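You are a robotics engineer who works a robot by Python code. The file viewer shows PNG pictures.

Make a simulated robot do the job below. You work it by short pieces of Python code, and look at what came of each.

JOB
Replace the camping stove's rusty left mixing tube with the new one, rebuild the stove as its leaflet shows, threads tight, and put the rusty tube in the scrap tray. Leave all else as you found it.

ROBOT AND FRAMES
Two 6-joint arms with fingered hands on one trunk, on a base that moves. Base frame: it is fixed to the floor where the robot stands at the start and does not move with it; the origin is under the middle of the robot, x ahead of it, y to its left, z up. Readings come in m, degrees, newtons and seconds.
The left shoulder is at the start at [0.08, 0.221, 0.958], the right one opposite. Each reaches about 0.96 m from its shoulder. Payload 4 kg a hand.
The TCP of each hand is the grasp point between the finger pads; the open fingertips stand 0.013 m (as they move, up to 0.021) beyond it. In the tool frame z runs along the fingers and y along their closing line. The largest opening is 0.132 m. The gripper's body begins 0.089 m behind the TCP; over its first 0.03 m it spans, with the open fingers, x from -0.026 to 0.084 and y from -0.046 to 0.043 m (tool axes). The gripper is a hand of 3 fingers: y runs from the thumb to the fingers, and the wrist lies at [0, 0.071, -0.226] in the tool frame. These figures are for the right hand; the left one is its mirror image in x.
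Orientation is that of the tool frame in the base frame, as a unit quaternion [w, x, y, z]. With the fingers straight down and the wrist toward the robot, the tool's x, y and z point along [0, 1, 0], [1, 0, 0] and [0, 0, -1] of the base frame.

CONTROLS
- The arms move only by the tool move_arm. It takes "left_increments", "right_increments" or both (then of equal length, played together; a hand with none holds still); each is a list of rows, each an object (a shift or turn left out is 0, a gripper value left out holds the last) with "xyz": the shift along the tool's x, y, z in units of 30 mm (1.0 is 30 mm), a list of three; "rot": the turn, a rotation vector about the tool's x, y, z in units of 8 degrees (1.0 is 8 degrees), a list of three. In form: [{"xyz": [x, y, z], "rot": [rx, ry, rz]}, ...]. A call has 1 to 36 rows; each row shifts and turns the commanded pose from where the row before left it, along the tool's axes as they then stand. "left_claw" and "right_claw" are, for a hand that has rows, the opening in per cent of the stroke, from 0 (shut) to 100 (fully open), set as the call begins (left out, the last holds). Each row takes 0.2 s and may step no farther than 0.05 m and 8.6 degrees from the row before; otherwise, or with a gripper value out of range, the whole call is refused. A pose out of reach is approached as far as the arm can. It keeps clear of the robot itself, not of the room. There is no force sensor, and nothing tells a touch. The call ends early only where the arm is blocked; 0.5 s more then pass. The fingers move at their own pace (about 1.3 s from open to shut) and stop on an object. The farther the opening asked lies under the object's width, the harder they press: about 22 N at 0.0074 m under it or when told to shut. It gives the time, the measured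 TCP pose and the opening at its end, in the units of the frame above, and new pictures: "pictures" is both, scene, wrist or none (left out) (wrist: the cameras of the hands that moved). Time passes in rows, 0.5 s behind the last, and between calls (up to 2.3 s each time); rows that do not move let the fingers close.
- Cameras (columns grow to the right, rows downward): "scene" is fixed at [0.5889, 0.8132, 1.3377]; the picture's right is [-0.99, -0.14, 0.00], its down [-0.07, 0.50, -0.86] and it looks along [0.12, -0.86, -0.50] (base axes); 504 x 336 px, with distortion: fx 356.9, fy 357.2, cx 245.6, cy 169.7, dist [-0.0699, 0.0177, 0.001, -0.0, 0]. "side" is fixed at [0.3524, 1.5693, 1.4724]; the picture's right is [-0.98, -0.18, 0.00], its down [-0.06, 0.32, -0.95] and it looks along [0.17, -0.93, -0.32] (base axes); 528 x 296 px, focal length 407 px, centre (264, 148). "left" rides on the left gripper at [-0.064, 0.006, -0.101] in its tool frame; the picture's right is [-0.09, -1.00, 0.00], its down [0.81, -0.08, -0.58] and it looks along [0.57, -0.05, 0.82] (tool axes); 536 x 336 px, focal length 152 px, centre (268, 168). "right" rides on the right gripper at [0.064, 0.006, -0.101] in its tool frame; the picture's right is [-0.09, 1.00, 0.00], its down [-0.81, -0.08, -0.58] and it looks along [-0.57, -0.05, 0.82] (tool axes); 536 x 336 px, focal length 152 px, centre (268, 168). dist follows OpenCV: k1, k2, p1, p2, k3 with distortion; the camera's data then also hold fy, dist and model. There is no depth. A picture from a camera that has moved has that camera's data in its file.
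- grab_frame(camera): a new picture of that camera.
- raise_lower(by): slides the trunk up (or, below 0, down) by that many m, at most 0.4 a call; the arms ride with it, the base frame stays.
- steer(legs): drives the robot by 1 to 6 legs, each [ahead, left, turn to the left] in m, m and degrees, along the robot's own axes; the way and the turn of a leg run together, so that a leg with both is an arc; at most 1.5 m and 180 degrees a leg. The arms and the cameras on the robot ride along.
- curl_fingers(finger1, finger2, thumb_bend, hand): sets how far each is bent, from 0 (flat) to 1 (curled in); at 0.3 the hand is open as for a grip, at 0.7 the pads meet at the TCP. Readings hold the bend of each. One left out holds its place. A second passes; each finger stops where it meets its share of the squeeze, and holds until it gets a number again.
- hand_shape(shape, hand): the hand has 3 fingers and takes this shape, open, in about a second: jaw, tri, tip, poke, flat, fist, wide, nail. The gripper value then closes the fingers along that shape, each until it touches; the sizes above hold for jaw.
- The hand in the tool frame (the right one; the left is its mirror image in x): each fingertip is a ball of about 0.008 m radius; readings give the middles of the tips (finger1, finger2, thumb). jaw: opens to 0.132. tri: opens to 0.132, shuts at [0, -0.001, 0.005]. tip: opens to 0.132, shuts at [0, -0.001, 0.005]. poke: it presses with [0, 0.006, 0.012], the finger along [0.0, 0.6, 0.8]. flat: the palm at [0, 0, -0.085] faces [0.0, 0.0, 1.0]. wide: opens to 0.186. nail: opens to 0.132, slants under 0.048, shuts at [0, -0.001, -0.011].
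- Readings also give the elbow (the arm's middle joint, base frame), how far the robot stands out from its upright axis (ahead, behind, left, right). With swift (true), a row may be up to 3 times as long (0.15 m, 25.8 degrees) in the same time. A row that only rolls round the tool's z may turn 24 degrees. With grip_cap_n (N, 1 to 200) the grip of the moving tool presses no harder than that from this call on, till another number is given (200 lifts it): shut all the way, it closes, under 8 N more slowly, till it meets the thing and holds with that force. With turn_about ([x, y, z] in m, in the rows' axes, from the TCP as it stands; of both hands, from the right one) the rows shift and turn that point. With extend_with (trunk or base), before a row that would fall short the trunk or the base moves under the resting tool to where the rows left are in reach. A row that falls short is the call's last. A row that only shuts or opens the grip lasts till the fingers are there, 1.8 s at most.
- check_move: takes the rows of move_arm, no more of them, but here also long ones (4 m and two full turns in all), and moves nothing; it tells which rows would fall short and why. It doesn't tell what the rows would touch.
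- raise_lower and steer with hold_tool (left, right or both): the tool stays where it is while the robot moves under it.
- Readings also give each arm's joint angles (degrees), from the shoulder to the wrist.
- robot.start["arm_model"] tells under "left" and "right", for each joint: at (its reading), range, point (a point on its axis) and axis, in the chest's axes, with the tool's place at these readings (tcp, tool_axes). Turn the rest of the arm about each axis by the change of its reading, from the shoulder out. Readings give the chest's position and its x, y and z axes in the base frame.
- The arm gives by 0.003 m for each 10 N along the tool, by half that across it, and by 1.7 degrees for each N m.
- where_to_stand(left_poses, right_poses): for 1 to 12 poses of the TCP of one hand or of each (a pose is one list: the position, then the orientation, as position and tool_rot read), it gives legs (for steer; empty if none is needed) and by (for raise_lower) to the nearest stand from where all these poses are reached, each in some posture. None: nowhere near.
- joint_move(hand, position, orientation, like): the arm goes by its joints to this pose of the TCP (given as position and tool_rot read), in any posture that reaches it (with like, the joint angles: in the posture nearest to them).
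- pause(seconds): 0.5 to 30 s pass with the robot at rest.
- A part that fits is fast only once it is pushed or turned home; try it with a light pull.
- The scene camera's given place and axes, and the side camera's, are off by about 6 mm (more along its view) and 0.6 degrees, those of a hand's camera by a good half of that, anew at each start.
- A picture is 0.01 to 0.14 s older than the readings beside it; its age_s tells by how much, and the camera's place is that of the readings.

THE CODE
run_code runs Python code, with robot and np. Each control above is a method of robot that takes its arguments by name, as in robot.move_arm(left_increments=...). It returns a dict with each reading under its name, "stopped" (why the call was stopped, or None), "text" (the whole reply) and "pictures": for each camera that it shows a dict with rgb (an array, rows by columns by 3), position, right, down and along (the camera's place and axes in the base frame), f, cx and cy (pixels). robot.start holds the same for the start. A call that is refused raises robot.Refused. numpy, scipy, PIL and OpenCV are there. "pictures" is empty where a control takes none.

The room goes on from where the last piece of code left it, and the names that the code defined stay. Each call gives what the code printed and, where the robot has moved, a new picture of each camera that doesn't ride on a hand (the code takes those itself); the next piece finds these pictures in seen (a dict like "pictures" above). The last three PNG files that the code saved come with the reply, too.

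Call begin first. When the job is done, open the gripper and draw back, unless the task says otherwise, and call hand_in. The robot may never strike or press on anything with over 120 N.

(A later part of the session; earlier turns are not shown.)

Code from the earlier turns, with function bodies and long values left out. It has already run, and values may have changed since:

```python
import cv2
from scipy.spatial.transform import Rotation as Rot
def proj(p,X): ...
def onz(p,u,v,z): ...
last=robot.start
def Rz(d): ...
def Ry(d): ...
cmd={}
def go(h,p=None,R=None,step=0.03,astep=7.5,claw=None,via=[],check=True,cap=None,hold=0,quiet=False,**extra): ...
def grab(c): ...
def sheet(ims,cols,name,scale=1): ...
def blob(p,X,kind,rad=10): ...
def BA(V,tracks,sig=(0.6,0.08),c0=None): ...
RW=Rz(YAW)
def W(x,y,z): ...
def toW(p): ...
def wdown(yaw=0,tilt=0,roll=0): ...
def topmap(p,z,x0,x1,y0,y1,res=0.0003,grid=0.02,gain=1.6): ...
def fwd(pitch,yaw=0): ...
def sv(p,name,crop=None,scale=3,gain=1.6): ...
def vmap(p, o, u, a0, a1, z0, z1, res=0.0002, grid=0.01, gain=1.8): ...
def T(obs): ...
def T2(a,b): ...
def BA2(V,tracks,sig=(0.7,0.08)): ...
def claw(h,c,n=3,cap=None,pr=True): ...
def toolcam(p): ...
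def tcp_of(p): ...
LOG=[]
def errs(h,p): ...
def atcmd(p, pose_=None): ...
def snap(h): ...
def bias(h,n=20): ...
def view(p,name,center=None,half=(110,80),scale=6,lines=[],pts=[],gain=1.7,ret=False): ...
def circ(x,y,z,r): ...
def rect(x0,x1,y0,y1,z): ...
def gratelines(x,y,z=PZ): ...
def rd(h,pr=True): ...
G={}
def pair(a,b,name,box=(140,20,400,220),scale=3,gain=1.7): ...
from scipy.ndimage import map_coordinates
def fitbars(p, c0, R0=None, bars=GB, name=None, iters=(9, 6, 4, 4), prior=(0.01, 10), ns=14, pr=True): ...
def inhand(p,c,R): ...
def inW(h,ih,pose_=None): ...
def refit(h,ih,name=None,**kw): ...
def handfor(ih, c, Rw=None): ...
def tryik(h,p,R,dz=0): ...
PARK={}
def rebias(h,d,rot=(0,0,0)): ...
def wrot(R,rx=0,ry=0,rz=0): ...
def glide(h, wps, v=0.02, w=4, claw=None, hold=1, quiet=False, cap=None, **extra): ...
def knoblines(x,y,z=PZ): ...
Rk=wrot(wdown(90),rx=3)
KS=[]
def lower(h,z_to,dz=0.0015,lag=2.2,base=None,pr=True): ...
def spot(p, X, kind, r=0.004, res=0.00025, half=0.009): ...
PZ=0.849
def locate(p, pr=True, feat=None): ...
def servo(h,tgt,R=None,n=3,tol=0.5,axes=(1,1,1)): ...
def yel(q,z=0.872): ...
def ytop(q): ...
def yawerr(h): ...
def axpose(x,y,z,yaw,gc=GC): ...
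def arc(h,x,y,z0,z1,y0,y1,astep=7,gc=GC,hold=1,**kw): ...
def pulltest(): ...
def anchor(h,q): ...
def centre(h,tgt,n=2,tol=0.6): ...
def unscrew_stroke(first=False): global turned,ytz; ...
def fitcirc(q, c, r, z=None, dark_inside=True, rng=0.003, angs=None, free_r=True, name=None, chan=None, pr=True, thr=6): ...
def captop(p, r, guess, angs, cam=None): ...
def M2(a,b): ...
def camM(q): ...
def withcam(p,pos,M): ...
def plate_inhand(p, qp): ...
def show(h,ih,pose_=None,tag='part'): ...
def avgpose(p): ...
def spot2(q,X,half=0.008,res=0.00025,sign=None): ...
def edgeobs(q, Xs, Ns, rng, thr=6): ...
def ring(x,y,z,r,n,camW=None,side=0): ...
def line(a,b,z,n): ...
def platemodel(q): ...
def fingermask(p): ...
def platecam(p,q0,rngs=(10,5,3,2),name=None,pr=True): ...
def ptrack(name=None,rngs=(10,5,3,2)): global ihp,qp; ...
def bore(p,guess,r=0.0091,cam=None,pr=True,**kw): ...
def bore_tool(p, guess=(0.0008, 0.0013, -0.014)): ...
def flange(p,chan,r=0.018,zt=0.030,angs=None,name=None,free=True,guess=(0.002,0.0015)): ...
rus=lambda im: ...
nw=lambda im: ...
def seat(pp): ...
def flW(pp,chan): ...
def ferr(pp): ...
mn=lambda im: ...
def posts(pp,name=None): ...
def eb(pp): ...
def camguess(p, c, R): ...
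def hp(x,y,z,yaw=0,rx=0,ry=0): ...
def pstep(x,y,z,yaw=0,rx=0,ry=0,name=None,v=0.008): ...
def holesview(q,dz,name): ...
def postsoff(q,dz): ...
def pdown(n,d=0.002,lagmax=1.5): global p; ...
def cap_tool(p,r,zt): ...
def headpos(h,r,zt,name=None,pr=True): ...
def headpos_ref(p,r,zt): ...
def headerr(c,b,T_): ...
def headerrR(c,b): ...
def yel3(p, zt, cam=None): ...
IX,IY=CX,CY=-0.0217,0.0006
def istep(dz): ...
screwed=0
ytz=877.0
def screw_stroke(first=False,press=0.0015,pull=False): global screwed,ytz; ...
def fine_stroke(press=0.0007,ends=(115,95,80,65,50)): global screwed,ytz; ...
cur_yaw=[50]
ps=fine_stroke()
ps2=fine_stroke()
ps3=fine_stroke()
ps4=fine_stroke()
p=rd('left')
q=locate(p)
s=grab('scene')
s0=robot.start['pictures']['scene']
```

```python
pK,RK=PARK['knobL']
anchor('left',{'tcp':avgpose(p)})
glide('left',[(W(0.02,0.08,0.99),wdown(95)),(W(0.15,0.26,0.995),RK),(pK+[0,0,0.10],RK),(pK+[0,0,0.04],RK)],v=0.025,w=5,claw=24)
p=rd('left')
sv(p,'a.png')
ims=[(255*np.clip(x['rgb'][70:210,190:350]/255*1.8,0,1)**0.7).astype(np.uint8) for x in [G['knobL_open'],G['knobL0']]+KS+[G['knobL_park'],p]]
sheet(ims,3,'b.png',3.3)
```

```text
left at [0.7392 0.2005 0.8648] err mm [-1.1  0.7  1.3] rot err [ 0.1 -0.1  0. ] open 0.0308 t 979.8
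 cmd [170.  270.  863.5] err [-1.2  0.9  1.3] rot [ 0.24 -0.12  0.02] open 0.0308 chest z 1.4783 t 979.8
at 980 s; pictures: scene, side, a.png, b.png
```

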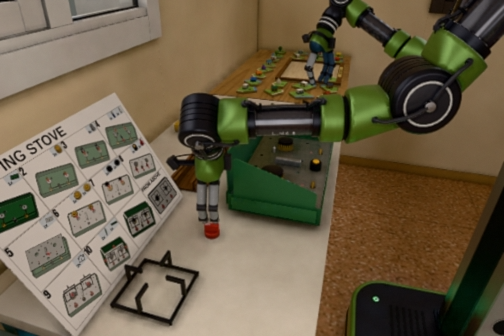

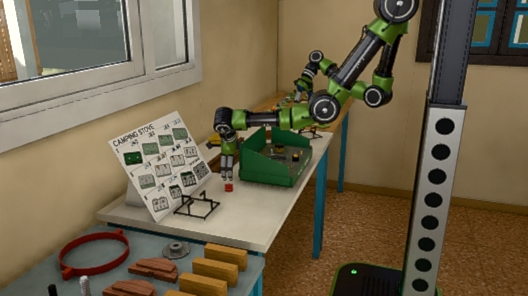

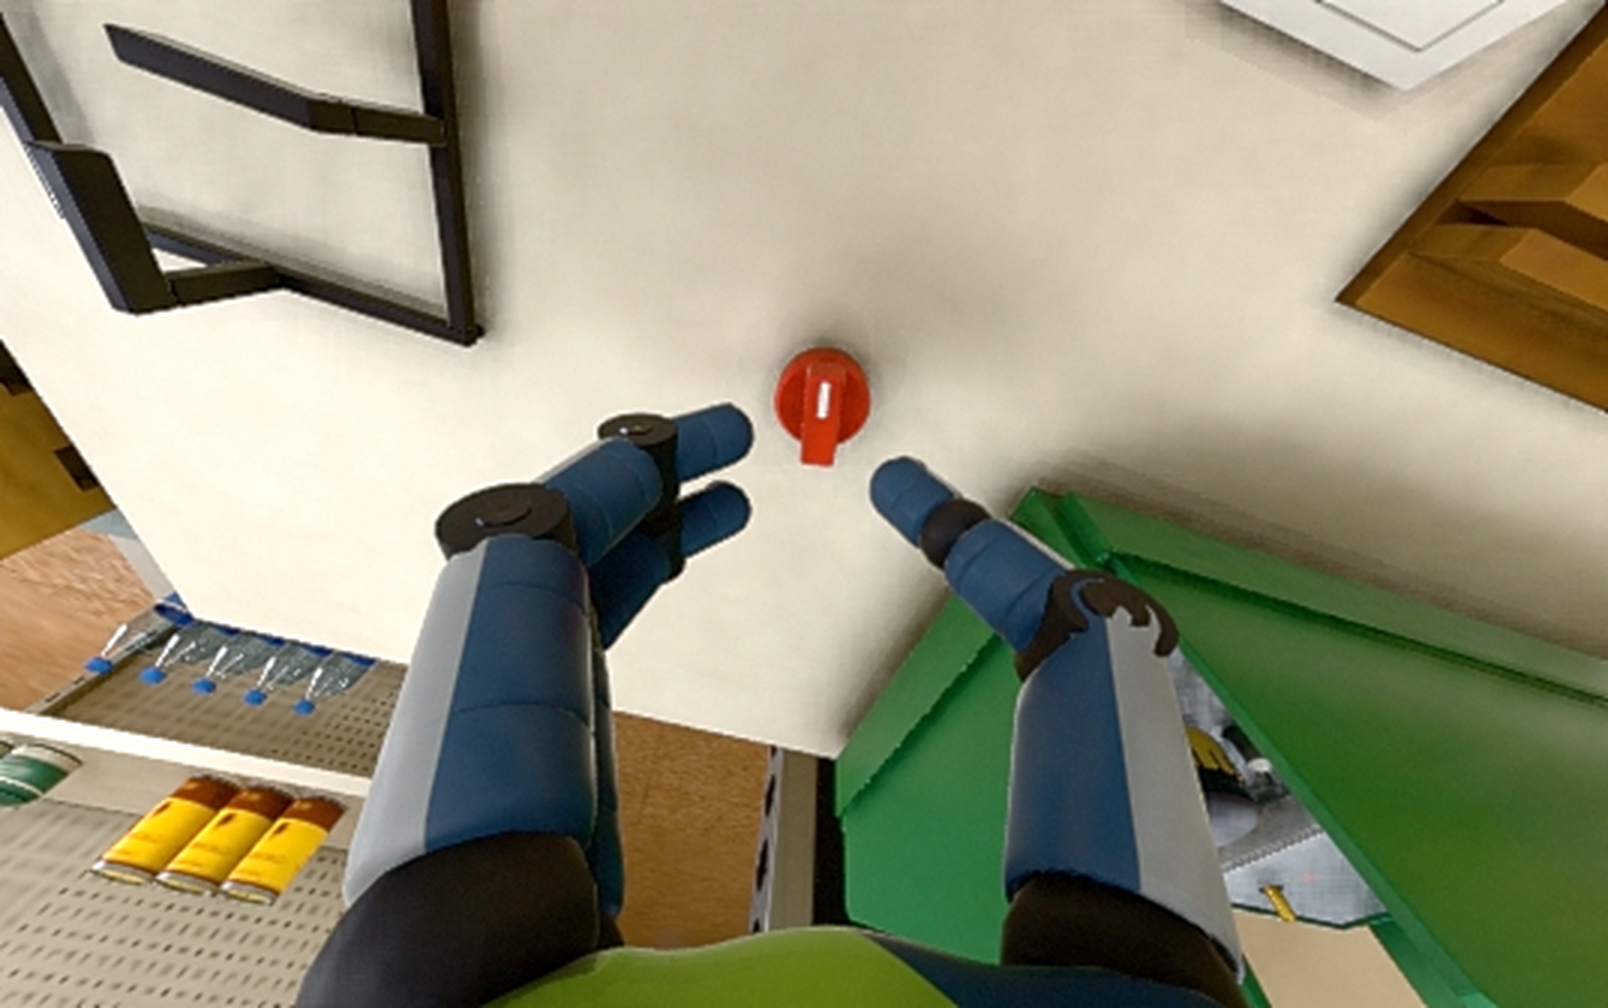

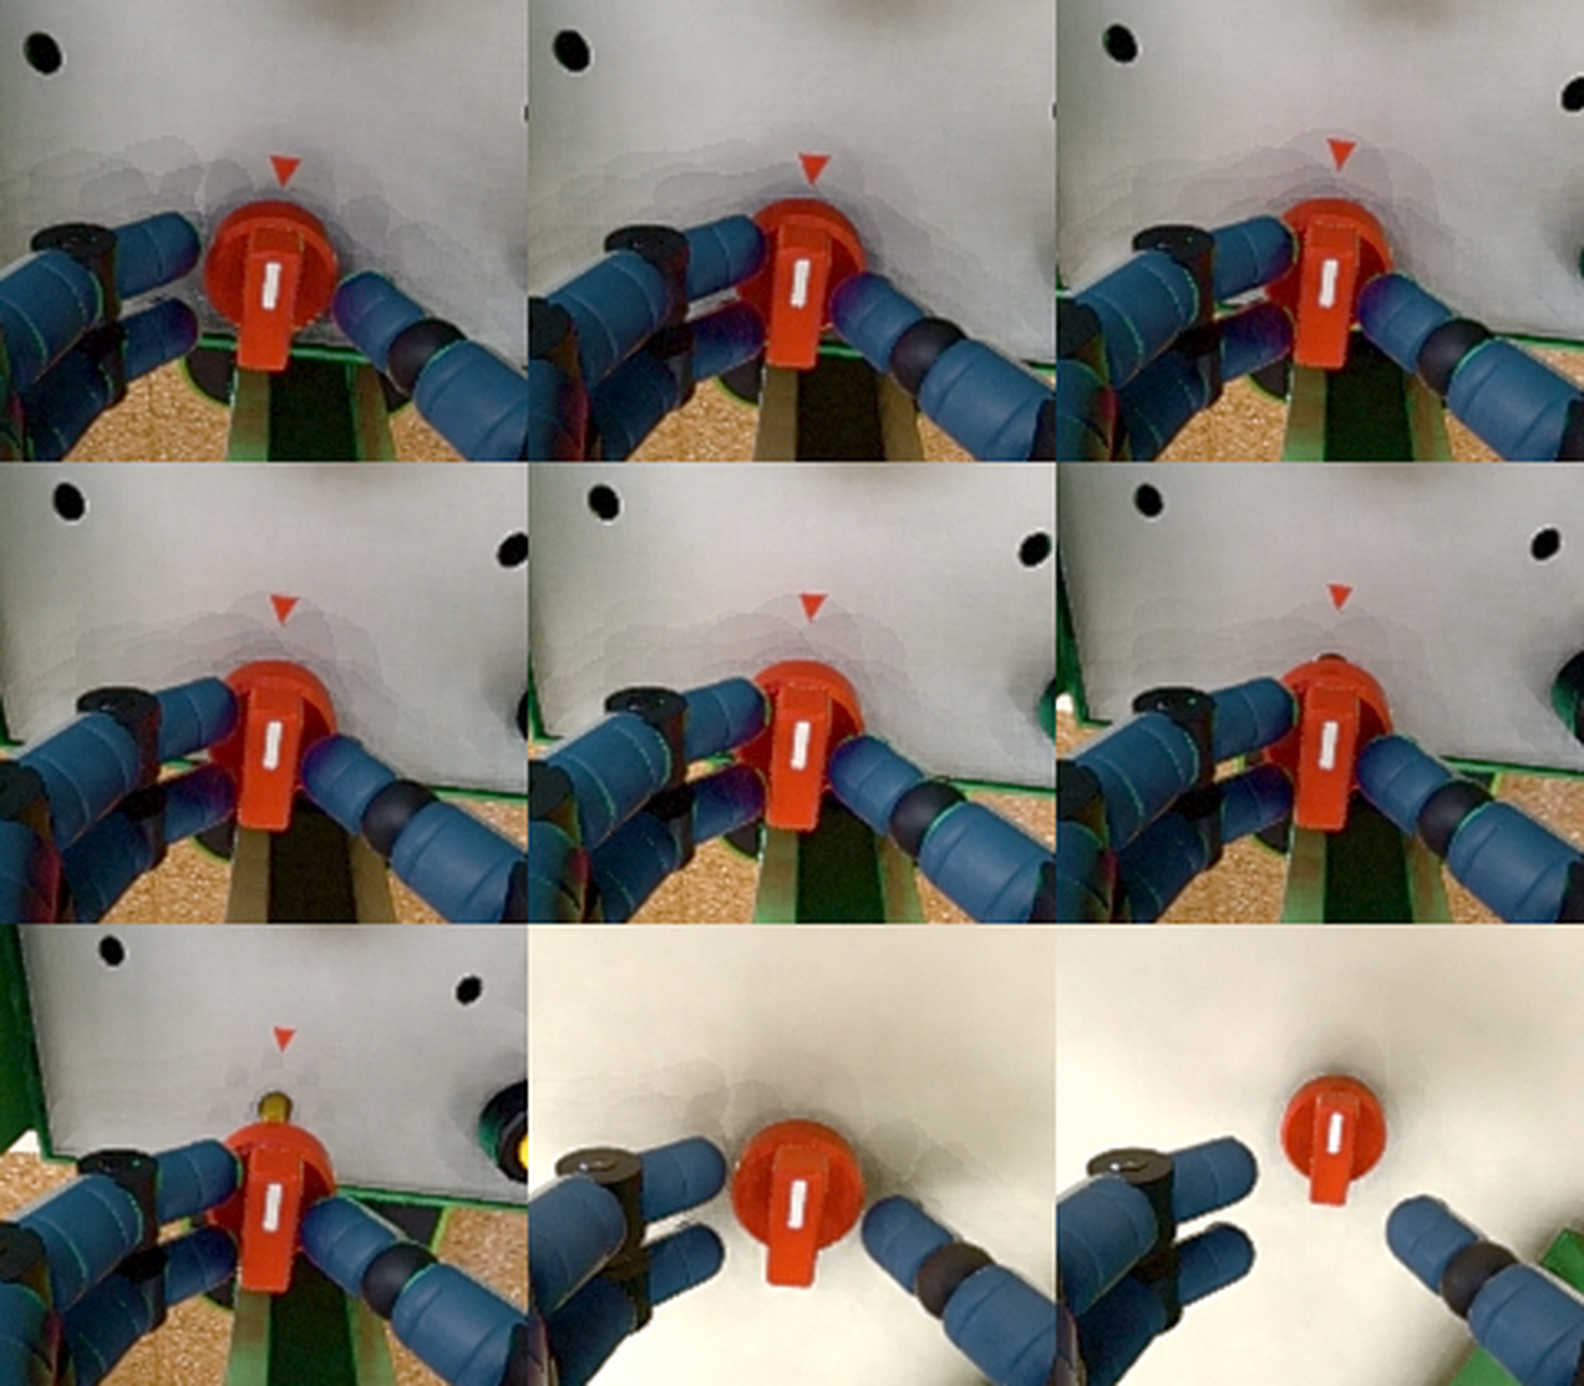

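```python
red=lambda im:im[...,0]-np.maximum(im[...,1],im[...,2])
def knobfeat(p,dzt=0.0,name=None,zw=-0.004):
    # white mark, and the foot's lower rim, in the tool frame (mm); dzt: how much farther the knob is than in the grip
    t,R=p['cmd'];q=atcmd(p);s=-1 if p['cam']=='left' else 1
    g=t+R@np.array([s*0.009,0,zw+dzt]);uv=proj(q,g)[0];u0,v0=int(uv[0]),int(uv[1]);r=12
    sub=p['rgb'][v0-r:v0+r+1,u0-6:u0+7].astype(float);w=np.minimum(sub[...,1],sub[...,2]);w=np.clip((w-np.median(w))/(w.max()-np.median(w))-0.3,0,0.4)
    n,lab=cv2.connectedComponents((w>0).astype(np.uint8));k=lab[np.unravel_index(np.argmax(cv2.GaussianBlur(w,(5,9),0)),w.shape)];w=w*(lab==k)
    yy,xx=np.mgrid[:w.shape[0],:w.shape[1]];uv=np.array([(w*xx).sum()/w.sum()+u0-6+.5,(w*yy).sum()/w.sum()+v0-r+.5])
    Xw=R.T@(onz(q,*uv,g[2])-t)*1000
    g2=toW(t+R@np.array([0,0,0.026+dzt]));ax=RW.T@R[:,0]*s;a0=np.degrees(np.arctan2(ax[1],ax[0]))
    x=fitcirc(q,g2,0.017,dark_inside=False,rng=0.003,angs=a0+np.arange(-48,49,4),free_r=False,chan=red,pr=False,thr=4,name=name)
    Xf=R.T@(W(x[0],x[1],g2[2])-t)*1000
    return np.r_[Xw[:2],Xf[:2]].round(1)
for k in('knobL_open','knobL0','knobL_park'): print(k,knobfeat(G[k]))
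print([knobfeat(x).tolist() for x in KS])
go('left',pK+[0,0,0.015],step=0.012,hold=1,quiet=True,check=False)
p=rd('left');print(knobfeat(p,0.015))
go('left',pK+[0,0,0.001],step=0.007,hold=1,quiet=True,check=False)
p=rd('left');print(knobfeat(p,0,'b.png'))
pair(G['knobL_open'],p,'a.png',box=(210,100,330,200),scale=6.5,gain=1.5)
```

```text
knobL_open [-8.4 -0.   0.7 -1.7]
knobL0 [-9.  -0.2  0.1 -1.6]
knobL_park [-9.7  0.5 -0.2 -1. ]
[[-9.0, -0.2, 0.1, -1.7], [-9.0, -0.3, 0.1, -1.7], [-9.0, -0.3, 0.1, -1.7], [-9.0, -0.3, 0.1, -1.7], [-8.9, -0.3, 0.1, -1.6]]
 cmd [170.  270.  838.5] err [-0.8  1.   0.2] rot [ 0.21 -0.13  0.05] open 0.0308 chest z 1.4783 t 981.3
[-9.9 -2.  -0.  -3.7]
 cmd [170.  270.  824.5] err [-1.2  0.5  1.2] rot [ 0.25 -0.09  0.04] open 0.0308 chest z 1.4783 t 982.2
b.png crop 203 91 scale 10
[-11.4  -0.5  -1.3  -2.4]
at 982 s; pictures: scene, side, b.png, a.png
```

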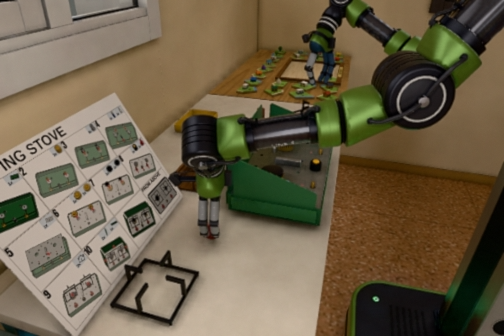

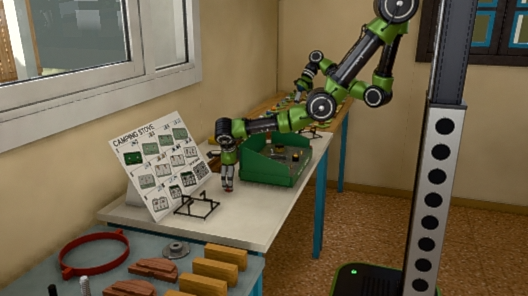

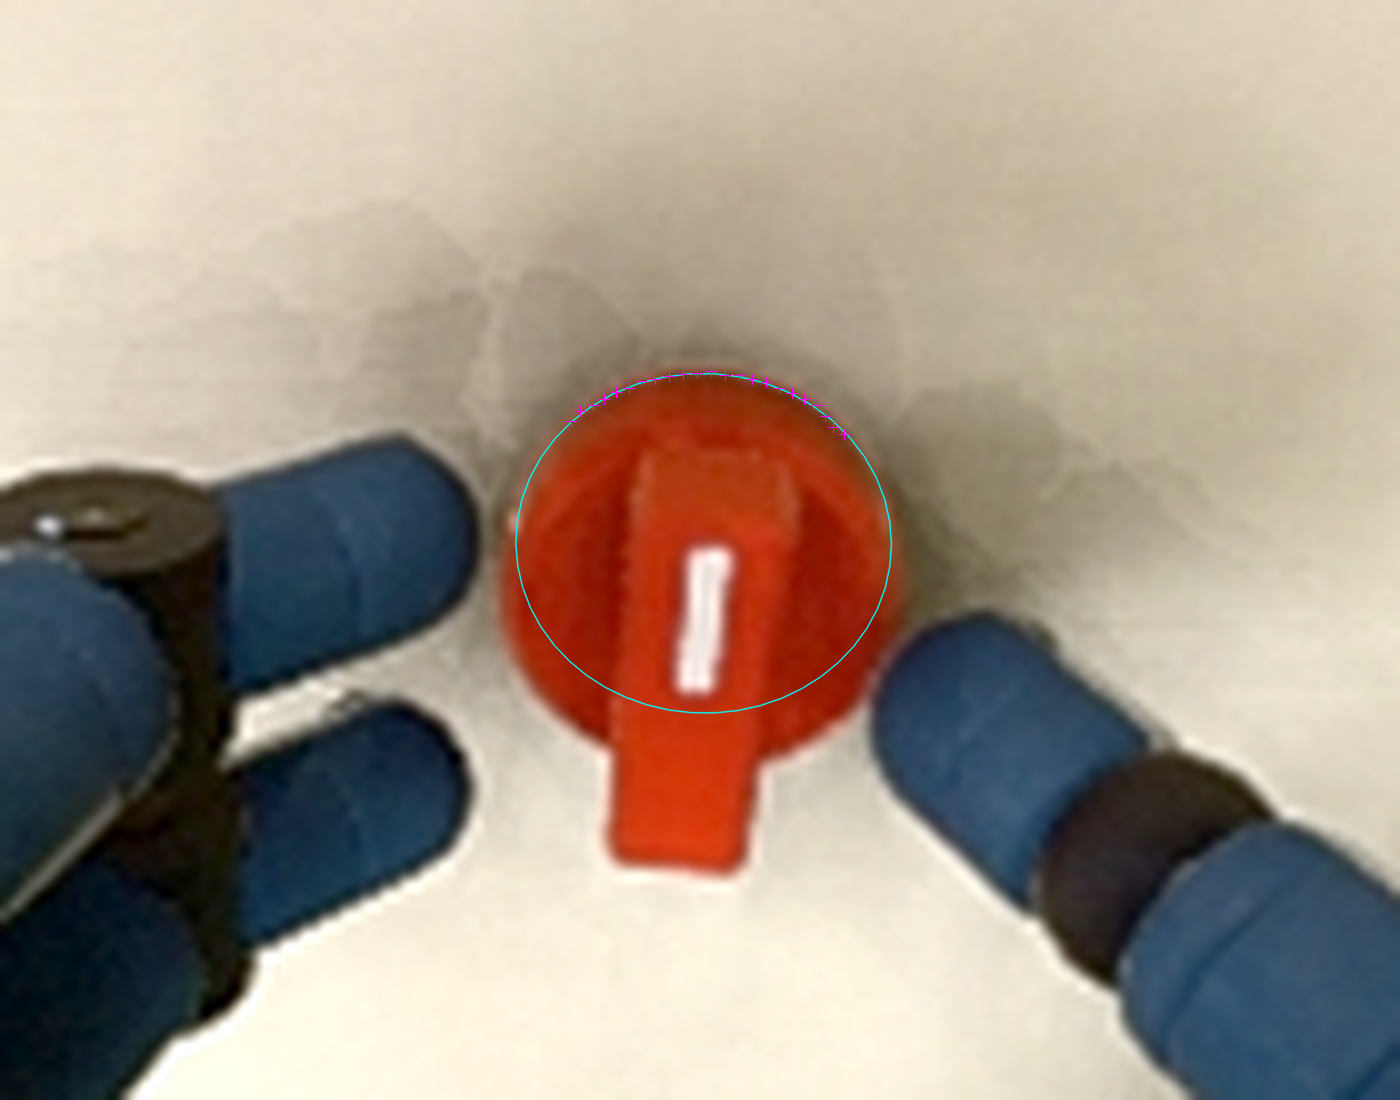

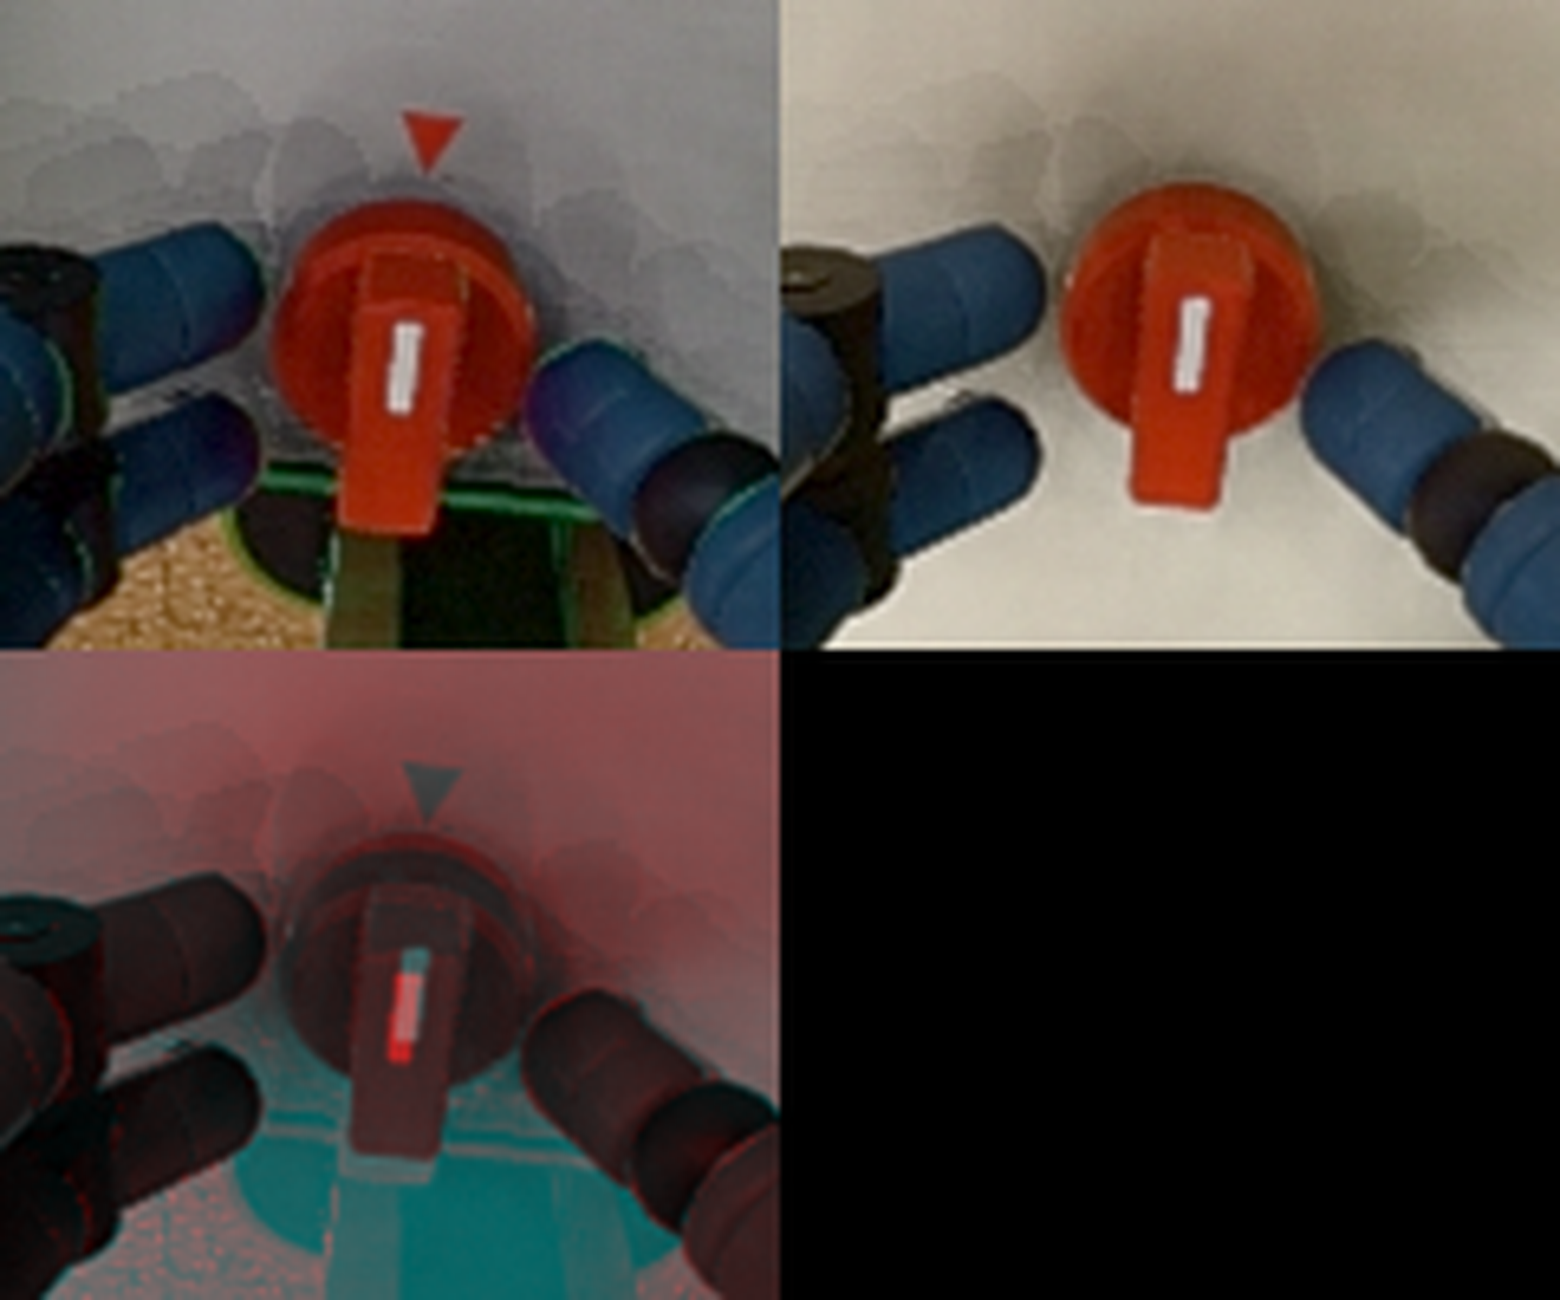

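```python
t,R=cmd['left'];go('left',t+R@np.array([-0.0016,-0.0005,0.001]),hold=1,quiet=True,check=False)
p=rd('left');print(knobfeat(p))
claw('left',0,3)
p=rd('left');print(knobfeat(p))
go('left',cmd['left'][0]+[0,0,0.02],step=0.006,hold=1,quiet=True,check=False)
p=rd('left');print(knobfeat(p))
pair(KS[4],p,'a.png',box=(210,100,330,200),scale=6.5,gain=1.5)
```

```text
cmd [171.7 269.9 823.5] err [-2.2  0.2  1.8] rot [ 0.25 -0.11  0.09] open 0.0308 chest z 1.4783 t 982.7
[-9.7  0.3  0.1 -1.4]
left claw 0 open 0.0105 tips [[-12.2, 15.2, 5.4], [12.5, 13.7, 4.8], [0.6, -9.5, 3.9]] bend [0.66, 0.67, 0.69] t 984.5
 cmd [171.7 269.9 823.5] err [-0.6 -0.5  2.5] rot [ 0.3  -0.31 -0.02] open 0.0105 chest z 1.4787 t 984.5
[-10.3   3.9  -0.2   2.7]
 cmd [171.7 269.9 843.5] err [-0.9  0.   2.2] rot [ 0.24 -0.15  0.07] open 0.0105 chest z 1.4787 t 985.8
[-10.8   3.8  -0.2   2.4]
at 986 s; pictures: scene, side, a.png
```

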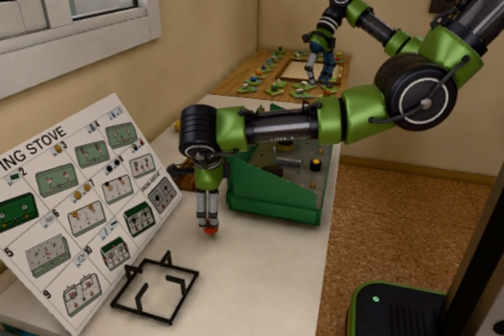

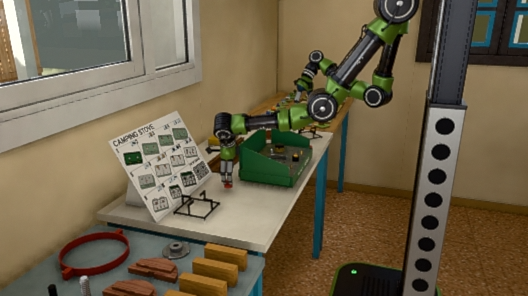

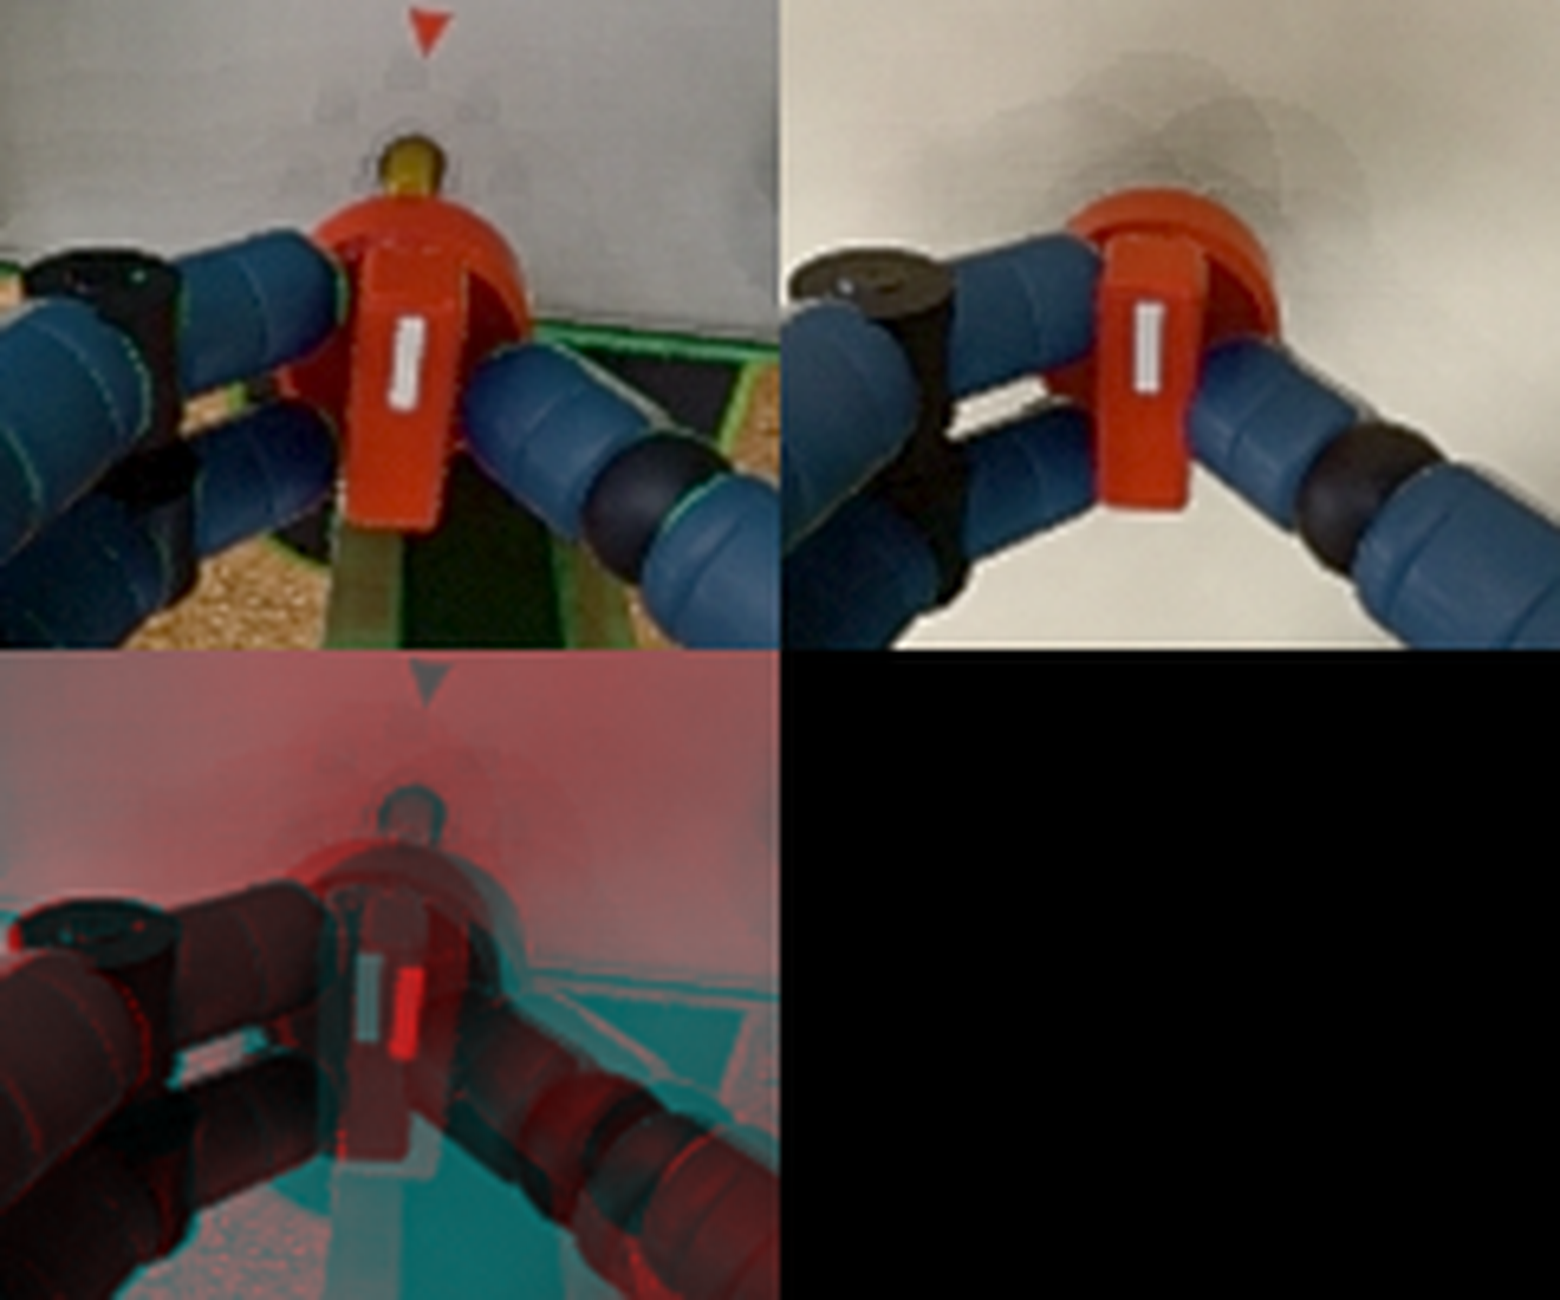

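```python
def finfit(q,c,z,yaw0=0,name=None):
    # the fin's top face on the level plane z (W frame): both long edges and the near end; c: guess of its centre
    g=red(q['rgb'].astype(float));gw=np.minimum(q['rgb'][...,1],q['rgb'][...,2]).astype(float)
    res=0.0001;hw=0.024
    u=RW@Rz(yaw0)@np.array([1.,0,0]);v=RW@Rz(yaw0)@np.array([0,1.,0])
    a=np.arange(-hw,hw,res);b=np.arange(-0.012,0.012,res);X=W(c[0],c[1],z)+a[:,None,None]*u+b[None,:,None]*v
    uv=proj(q,X.reshape(-1,3)).reshape(len(a),len(b),2);Wt=map_coordinates(gw,[uv[...,1]-.5,uv[...,0]-.5],order=3);Rd=map_coordinates(g,[uv[...,1]-.5,uv[...,0]-.5],order=3)
    sel=np.ix_((a>0.0)&(a<0.019),np.abs(b)<0.004);w=np.zeros_like(Wt);w[sel]=Wt[sel];lo=np.median(Wt[sel]);w=np.clip((w-lo)/(w.max()-lo)-0.3,0,0.4)
    A,B=np.meshgrid(a,b,indexing='ij');m=w.sum();ca,cb=(w*A).sum()/m,(w*B).sum()/m
    C=np.array([[(w*(A-ca)**2).sum(),(w*(A-ca)*(B-cb)).sum()],[0,(w*(B-cb)**2).sum()]])/m
    ang=0.5*np.degrees(np.arctan2(2*C[0,1],C[0,0]-C[1,1]));L_=np.sqrt(12*C[0,0])
    # near end
    prof=Rd[:,np.abs(b-cb+np.tan(np.radians(ang))*0.025)<0.003].mean(1);d=np.gradient(cv2.GaussianBlur(prof[:,None],(1,0),4)[:,0] if False else np.convolve(prof,np.ones(9)/9,'same'));ok=(a<-0.011)&(a>-0.022);i=np.where(ok)[0][np.argmax(d[ok])]
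    if name:
        im=np.stack([map_coordinates(q['rgb'][...,k].astype(float),[uv[...,1]-.5,uv[...,0]-.5],order=3) for k in range(3)],-1)[::-1,::-1];return np.clip(im*1.6,0,255).astype(np.uint8)
    cw=np.array(c[:2])+(Rz(yaw0)@np.array([ca,cb,0]))[:2]
    return dict(mark=(cw*1000).round(1),yaw=round(yaw0+ang,1),len=round(L_*1000,2),mark_to_end=round((ca-a[i])*1000,2))
qk0=locate(G['knobL_open']);print('seated',finfit(qk0,(-0.0255,0.0905),0.880),(toW(qk0['tcp'][0])*1000).round(1))
def foot(q,c,z,r=0.017,a0=0): return (fitcirc(q,(c[0],c[1],z),r,dark_inside=False,rng=0.003,angs=a0+np.arange(-48,49,4),free_r=False,chan=red,pr=False,thr=4)[:2]*1000).round(1)
for z in(0.849,0.851): print('foot',z,foot(qk0,(-0.0255,0.0905),z))
qk1=locate(G['knobL0'],False);print('gripped',finfit(qk1,(-0.0255,0.0905),0.880),foot(qk1,(-0.0255,0.0905),0.849))
for pp in (LOG[-3][3],LOG[-2][3]):
    qa=atcmd(pp,avgpose(pp));c=toW(avgpose(pp)[0]);print('tcp',(c*1000).round(1))
    for z in(0.828,0.829,0.830,0.831): print(z,finfit(qa,c,z,12))
    print('foot',foot(qa,c,0.80,a0=12))
sheet([finfit(qk0,(-0.0255,0.0905),0.880,name=1),finfit(qa,c,0.83,12,name=1)],2,'a.png',2)
```

```text
loc n 5 tcp [-25.6  90.7 875. ] shift [ 1.01 -0.25 -0.99  0.06 -0.03 -0.03] res 0.45
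seated {'mark': array([-16.9,  90.5]), 'yaw': np.float64(-0.3), 'len': np.float64(10.98), 'mark_to_end': np.float64(23.44)} [-25.6  90.7 875. ]
foot 0.849 [-26.4  90.5]
foot 0.851 [-25.6  90.5]
gripped {'mark': array([-16.9,  90.5]), 'yaw': np.float64(-0.1), 'len': np.float64(11.37), 'mark_to_end': np.float64(23.54)} [-26.4  90.6]
tcp [169.5 270.1 825.2]
0.828 {'mark': array([178.1, 272. ]), 'yaw': np.float64(13.2), 'len': np.float64(11.24), 'mark_to_end': np.float64(22.94)}
0.829 {'mark': array([178.7, 272.1]), 'yaw': np.float64(13.2), 'len': np.float64(11.13), 'mark_to_end': np.float64(22.71)}
0.83 {'mark': array([179.2, 272.3]), 'yaw': np.float64(13.2), 'len': np.float64(11.01), 'mark_to_end': np.float64(22.48)}
0.831 {'mark': array([179.8, 272.4]), 'yaw': np.float64(13.2), 'len': np.float64(10.9), 'mark_to_end': np.float64(22.25)}
foot [169.7 270.1]
tcp [171.1 269.4 825.9]
0.828 {'mark': array([178.5, 274.5]), 'yaw': np.float64(14.1), 'len': np.float64(10.8), 'mark_to_end': np.float64(22.14)}
0.829 {'mark': array([179.1, 274.6]), 'yaw': np.float64(14.1), 'len': np.float64(10.69), 'mark_to_end': np.float64(21.92)}
0.83 {'mark': array([179.6, 274.8]), 'yaw': np.float64(14.1), 'len': np.float64(10.59), 'mark_to_end': np.float64(21.79)}
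0.831 {'mark': array([180.2, 274.9]), 'yaw': np.float64(14.1), 'len': np.float64(10.49), 'mark_to_end': np.float64(21.57)}
foot [170.5 273.5]
at 986 s; pictures: a.png
```

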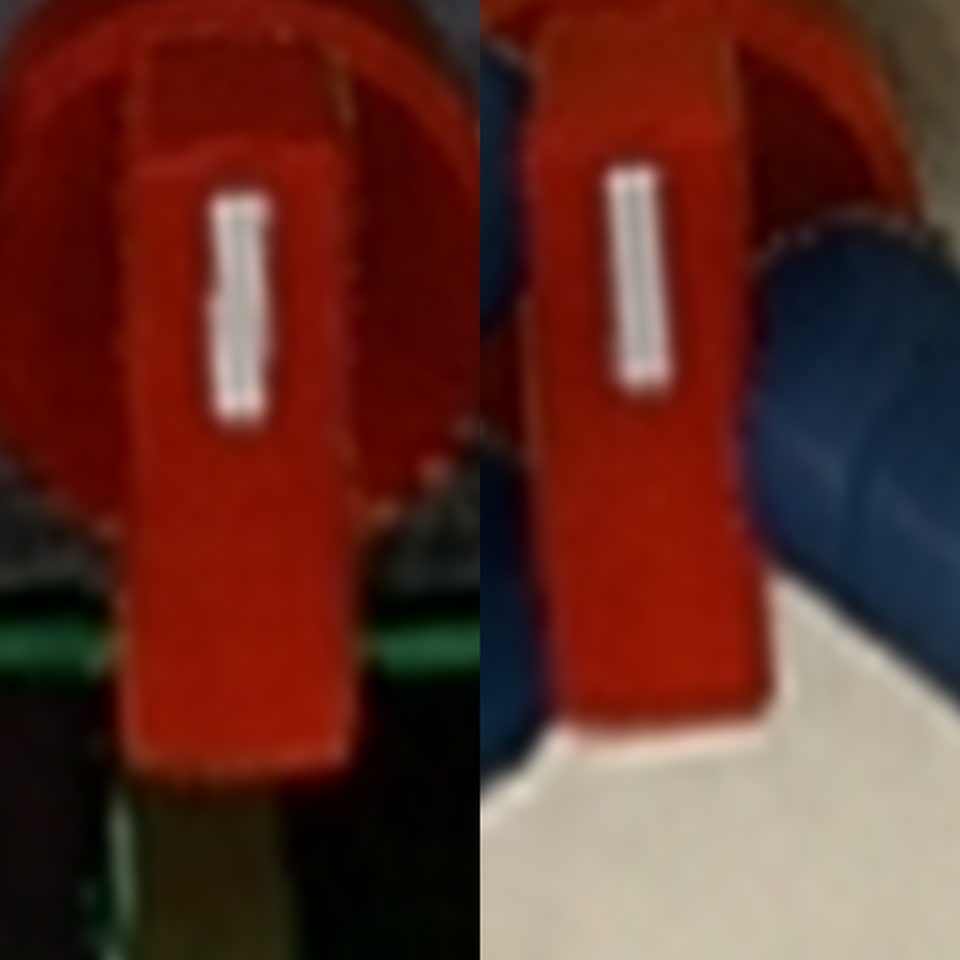

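```python
Rk2=wrot(Rk,rz=-3)
def kpose(xy,z,R,ft): return W(xy[0],xy[1],z-0.0259)-R@np.array([ft[0],ft[1],0.0259]),R
KL=np.array([-0.0262,0.0905]);ftL=(-0.0002,0.0024)
glide('left',[(cmd['left'][0]+[0,0,0.10],None),(W(0.15,0.26,1.0),wrot(Rk,rz=8)),(W(0.02,0.12,1.0),Rk2),kpose(KL,0.955,Rk2,ftL)],v=0.025,w=4)
p=rd('left');q=locate(p)
def stem(q,y,z=0.858):
    uv=blob(q,W(-0.026,y,z),'yellow',9);return (toW(onz(q,*uv,z))[:2]*1000).round(1),uv
print('now',stem(q,0.0905)[0])
for k in('headL_hover','headL_back'):
    qq=locate(G[k],False);print(k,stem(qq,0.0905)[0])
ims=[]
for qq in (q,locate(KS[4],False),locate(G['headL_hover'],False),locate(G['headL_back'],False)):
    ims.append(topmap(qq,PZ,-0.05,0.005,0.065,0.115,res=0.0001,grid=0.01,gain=2))
sheet(ims,4,'a.png',0.8)
view(q,'b.png',W(-0.026,0.09,0.86),(50,45),12,[circ(*KL,PZ,0.0065),circ(*KL,0.865,0.003),circ(*KL,0.858,0.004)],gain=2)
```

```text
left at [0.5191 0.0466 0.9563] err mm [-0.4 -0.   1.5] rot err [ 0.3 -0.2  0.2] open 0.0109 t 990.5
 cmd [-26.6  86.8 954.8] err [-0.6 -0.5  1.8] rot [ 0.34 -0.22  0.19] open 0.0109 chest z 1.478 t 990.5
  loc n 6 tcp [-29.   86.4 957. ] shift [-1.56  0.91  0.02  0.01  0.03  0.22] res 0.46
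now [-26.   90.3]
headL_hover [-24.   91.2]
headL_back [-25.3  90.8]
b.png crop 221 75 scale 12
at 990 s; pictures: scene, side, a.png, b.png
```

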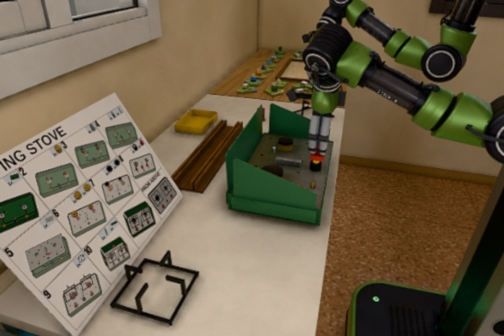

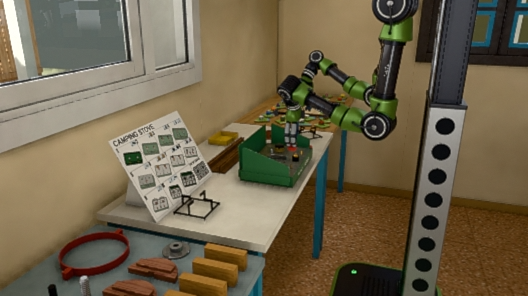

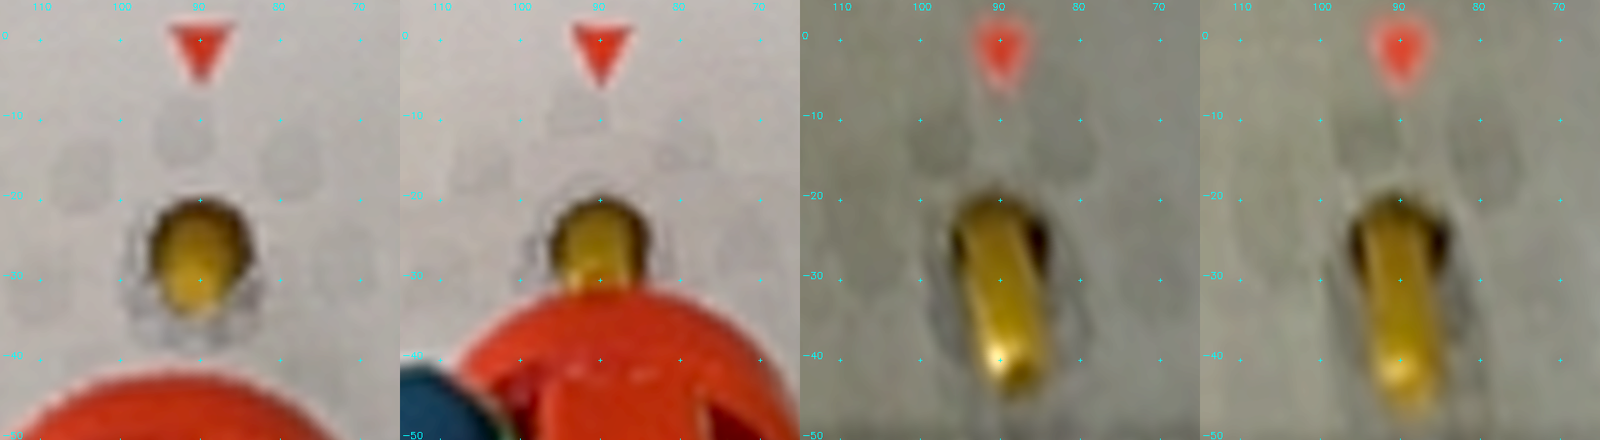

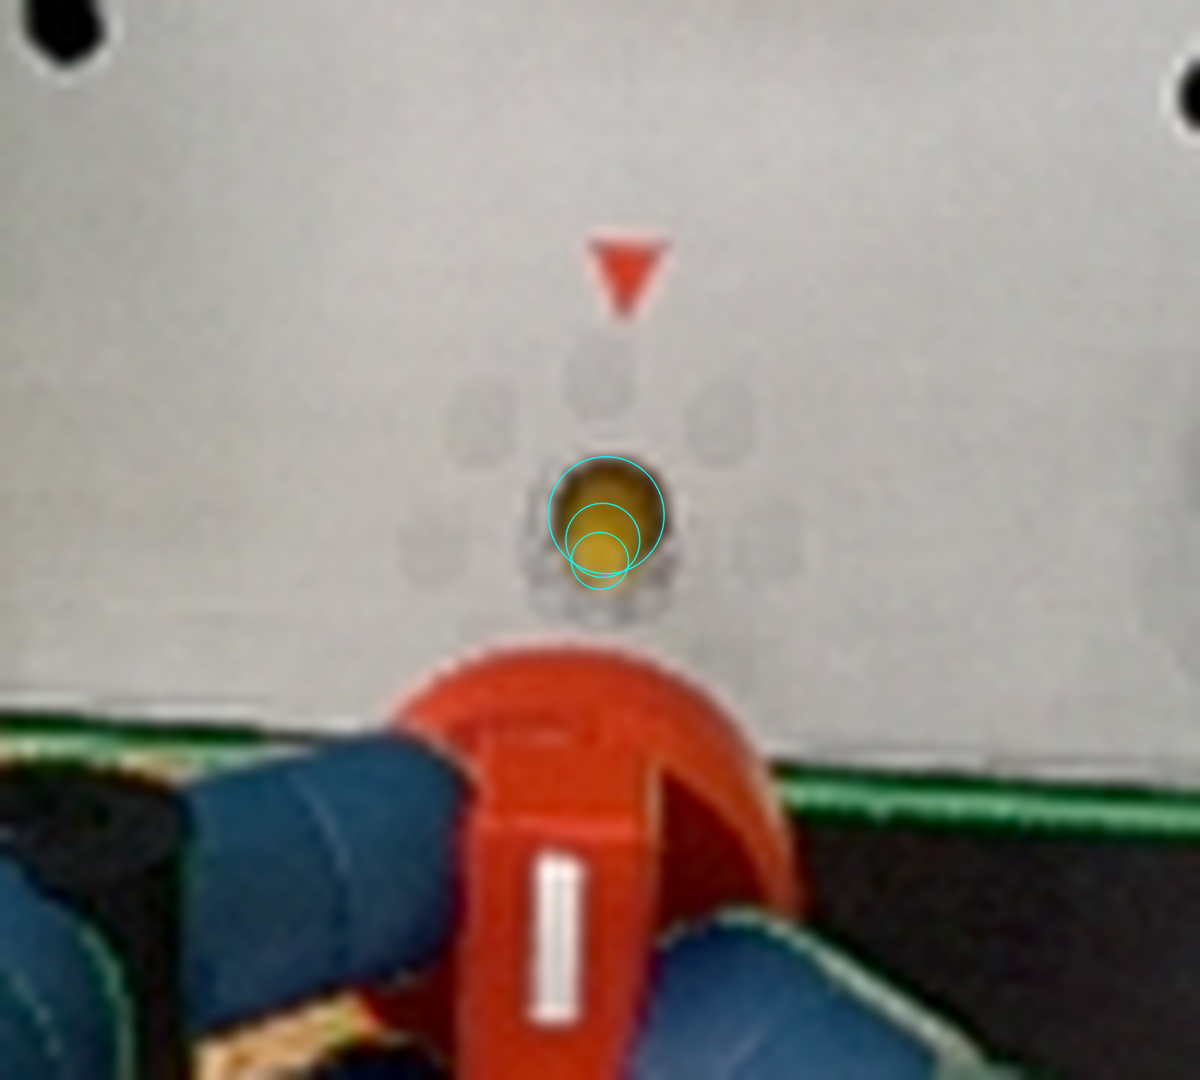

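```python
def knobmeas(h,zf,pr=True):
    p=snap(h);q=locate(p,False);t=toW(q['tcp'][0]);y=0.0905*(1 if h=='left' else -1)
    f=foot(q,(-0.026,y),t[2]-zf);m=finfit(q,(f[0]/1000,f[1]/1000),t[2]-zf+0.0285)
    lag=(t-toW(cmd[h][0]))*1000
    if pr: print(' n',q['n'],'tcp',(t*1000).round(1),'lag',lag.round(1),'foot',f,'mark',m['mark'],'yaw',m['yaw'],'len',m['mark_to_end'],'open',last[h+'_opening'])
    return p,q,f,m,lag
glide('left',[kpose(KL+[0.0015,0.0003],0.897,Rk2,ftL)],v=0.015,quiet=True)
for i in range(4):
    p,q,f,m,lag=knobmeas('left',0.0259);e=np.array([-26.2,90.4])-f
    if np.abs(e).max()<0.45: break
    go('left',cmd['left'][0]+RW@np.r_[e*0.0008,0],hold=1,quiet=True,check=False)
sheet([finfit(qk0,(-0.0255,0.0905),0.880,name=1),finfit(q,f/1000,toW(q['tcp'][0])[2]+0.0026,0,name=1)],2,'a.png',2)
```

```text
n 5 tcp [-26.9  86.9 898.5] lag [-1.8 -0.2  1.7] foot [-26.2  90.9] mark [-17.   89.6] yaw 0.1 len 23.61 open 0.0106
 n 5 tcp [-27.1  86.2 898.3] lag [-2.  -0.5  1.4] foot [-26.5  90.1] mark [-17.2  89. ] yaw -0.1 len 23.61 open 0.0106
at 993 s; pictures: scene, side, a.png
```

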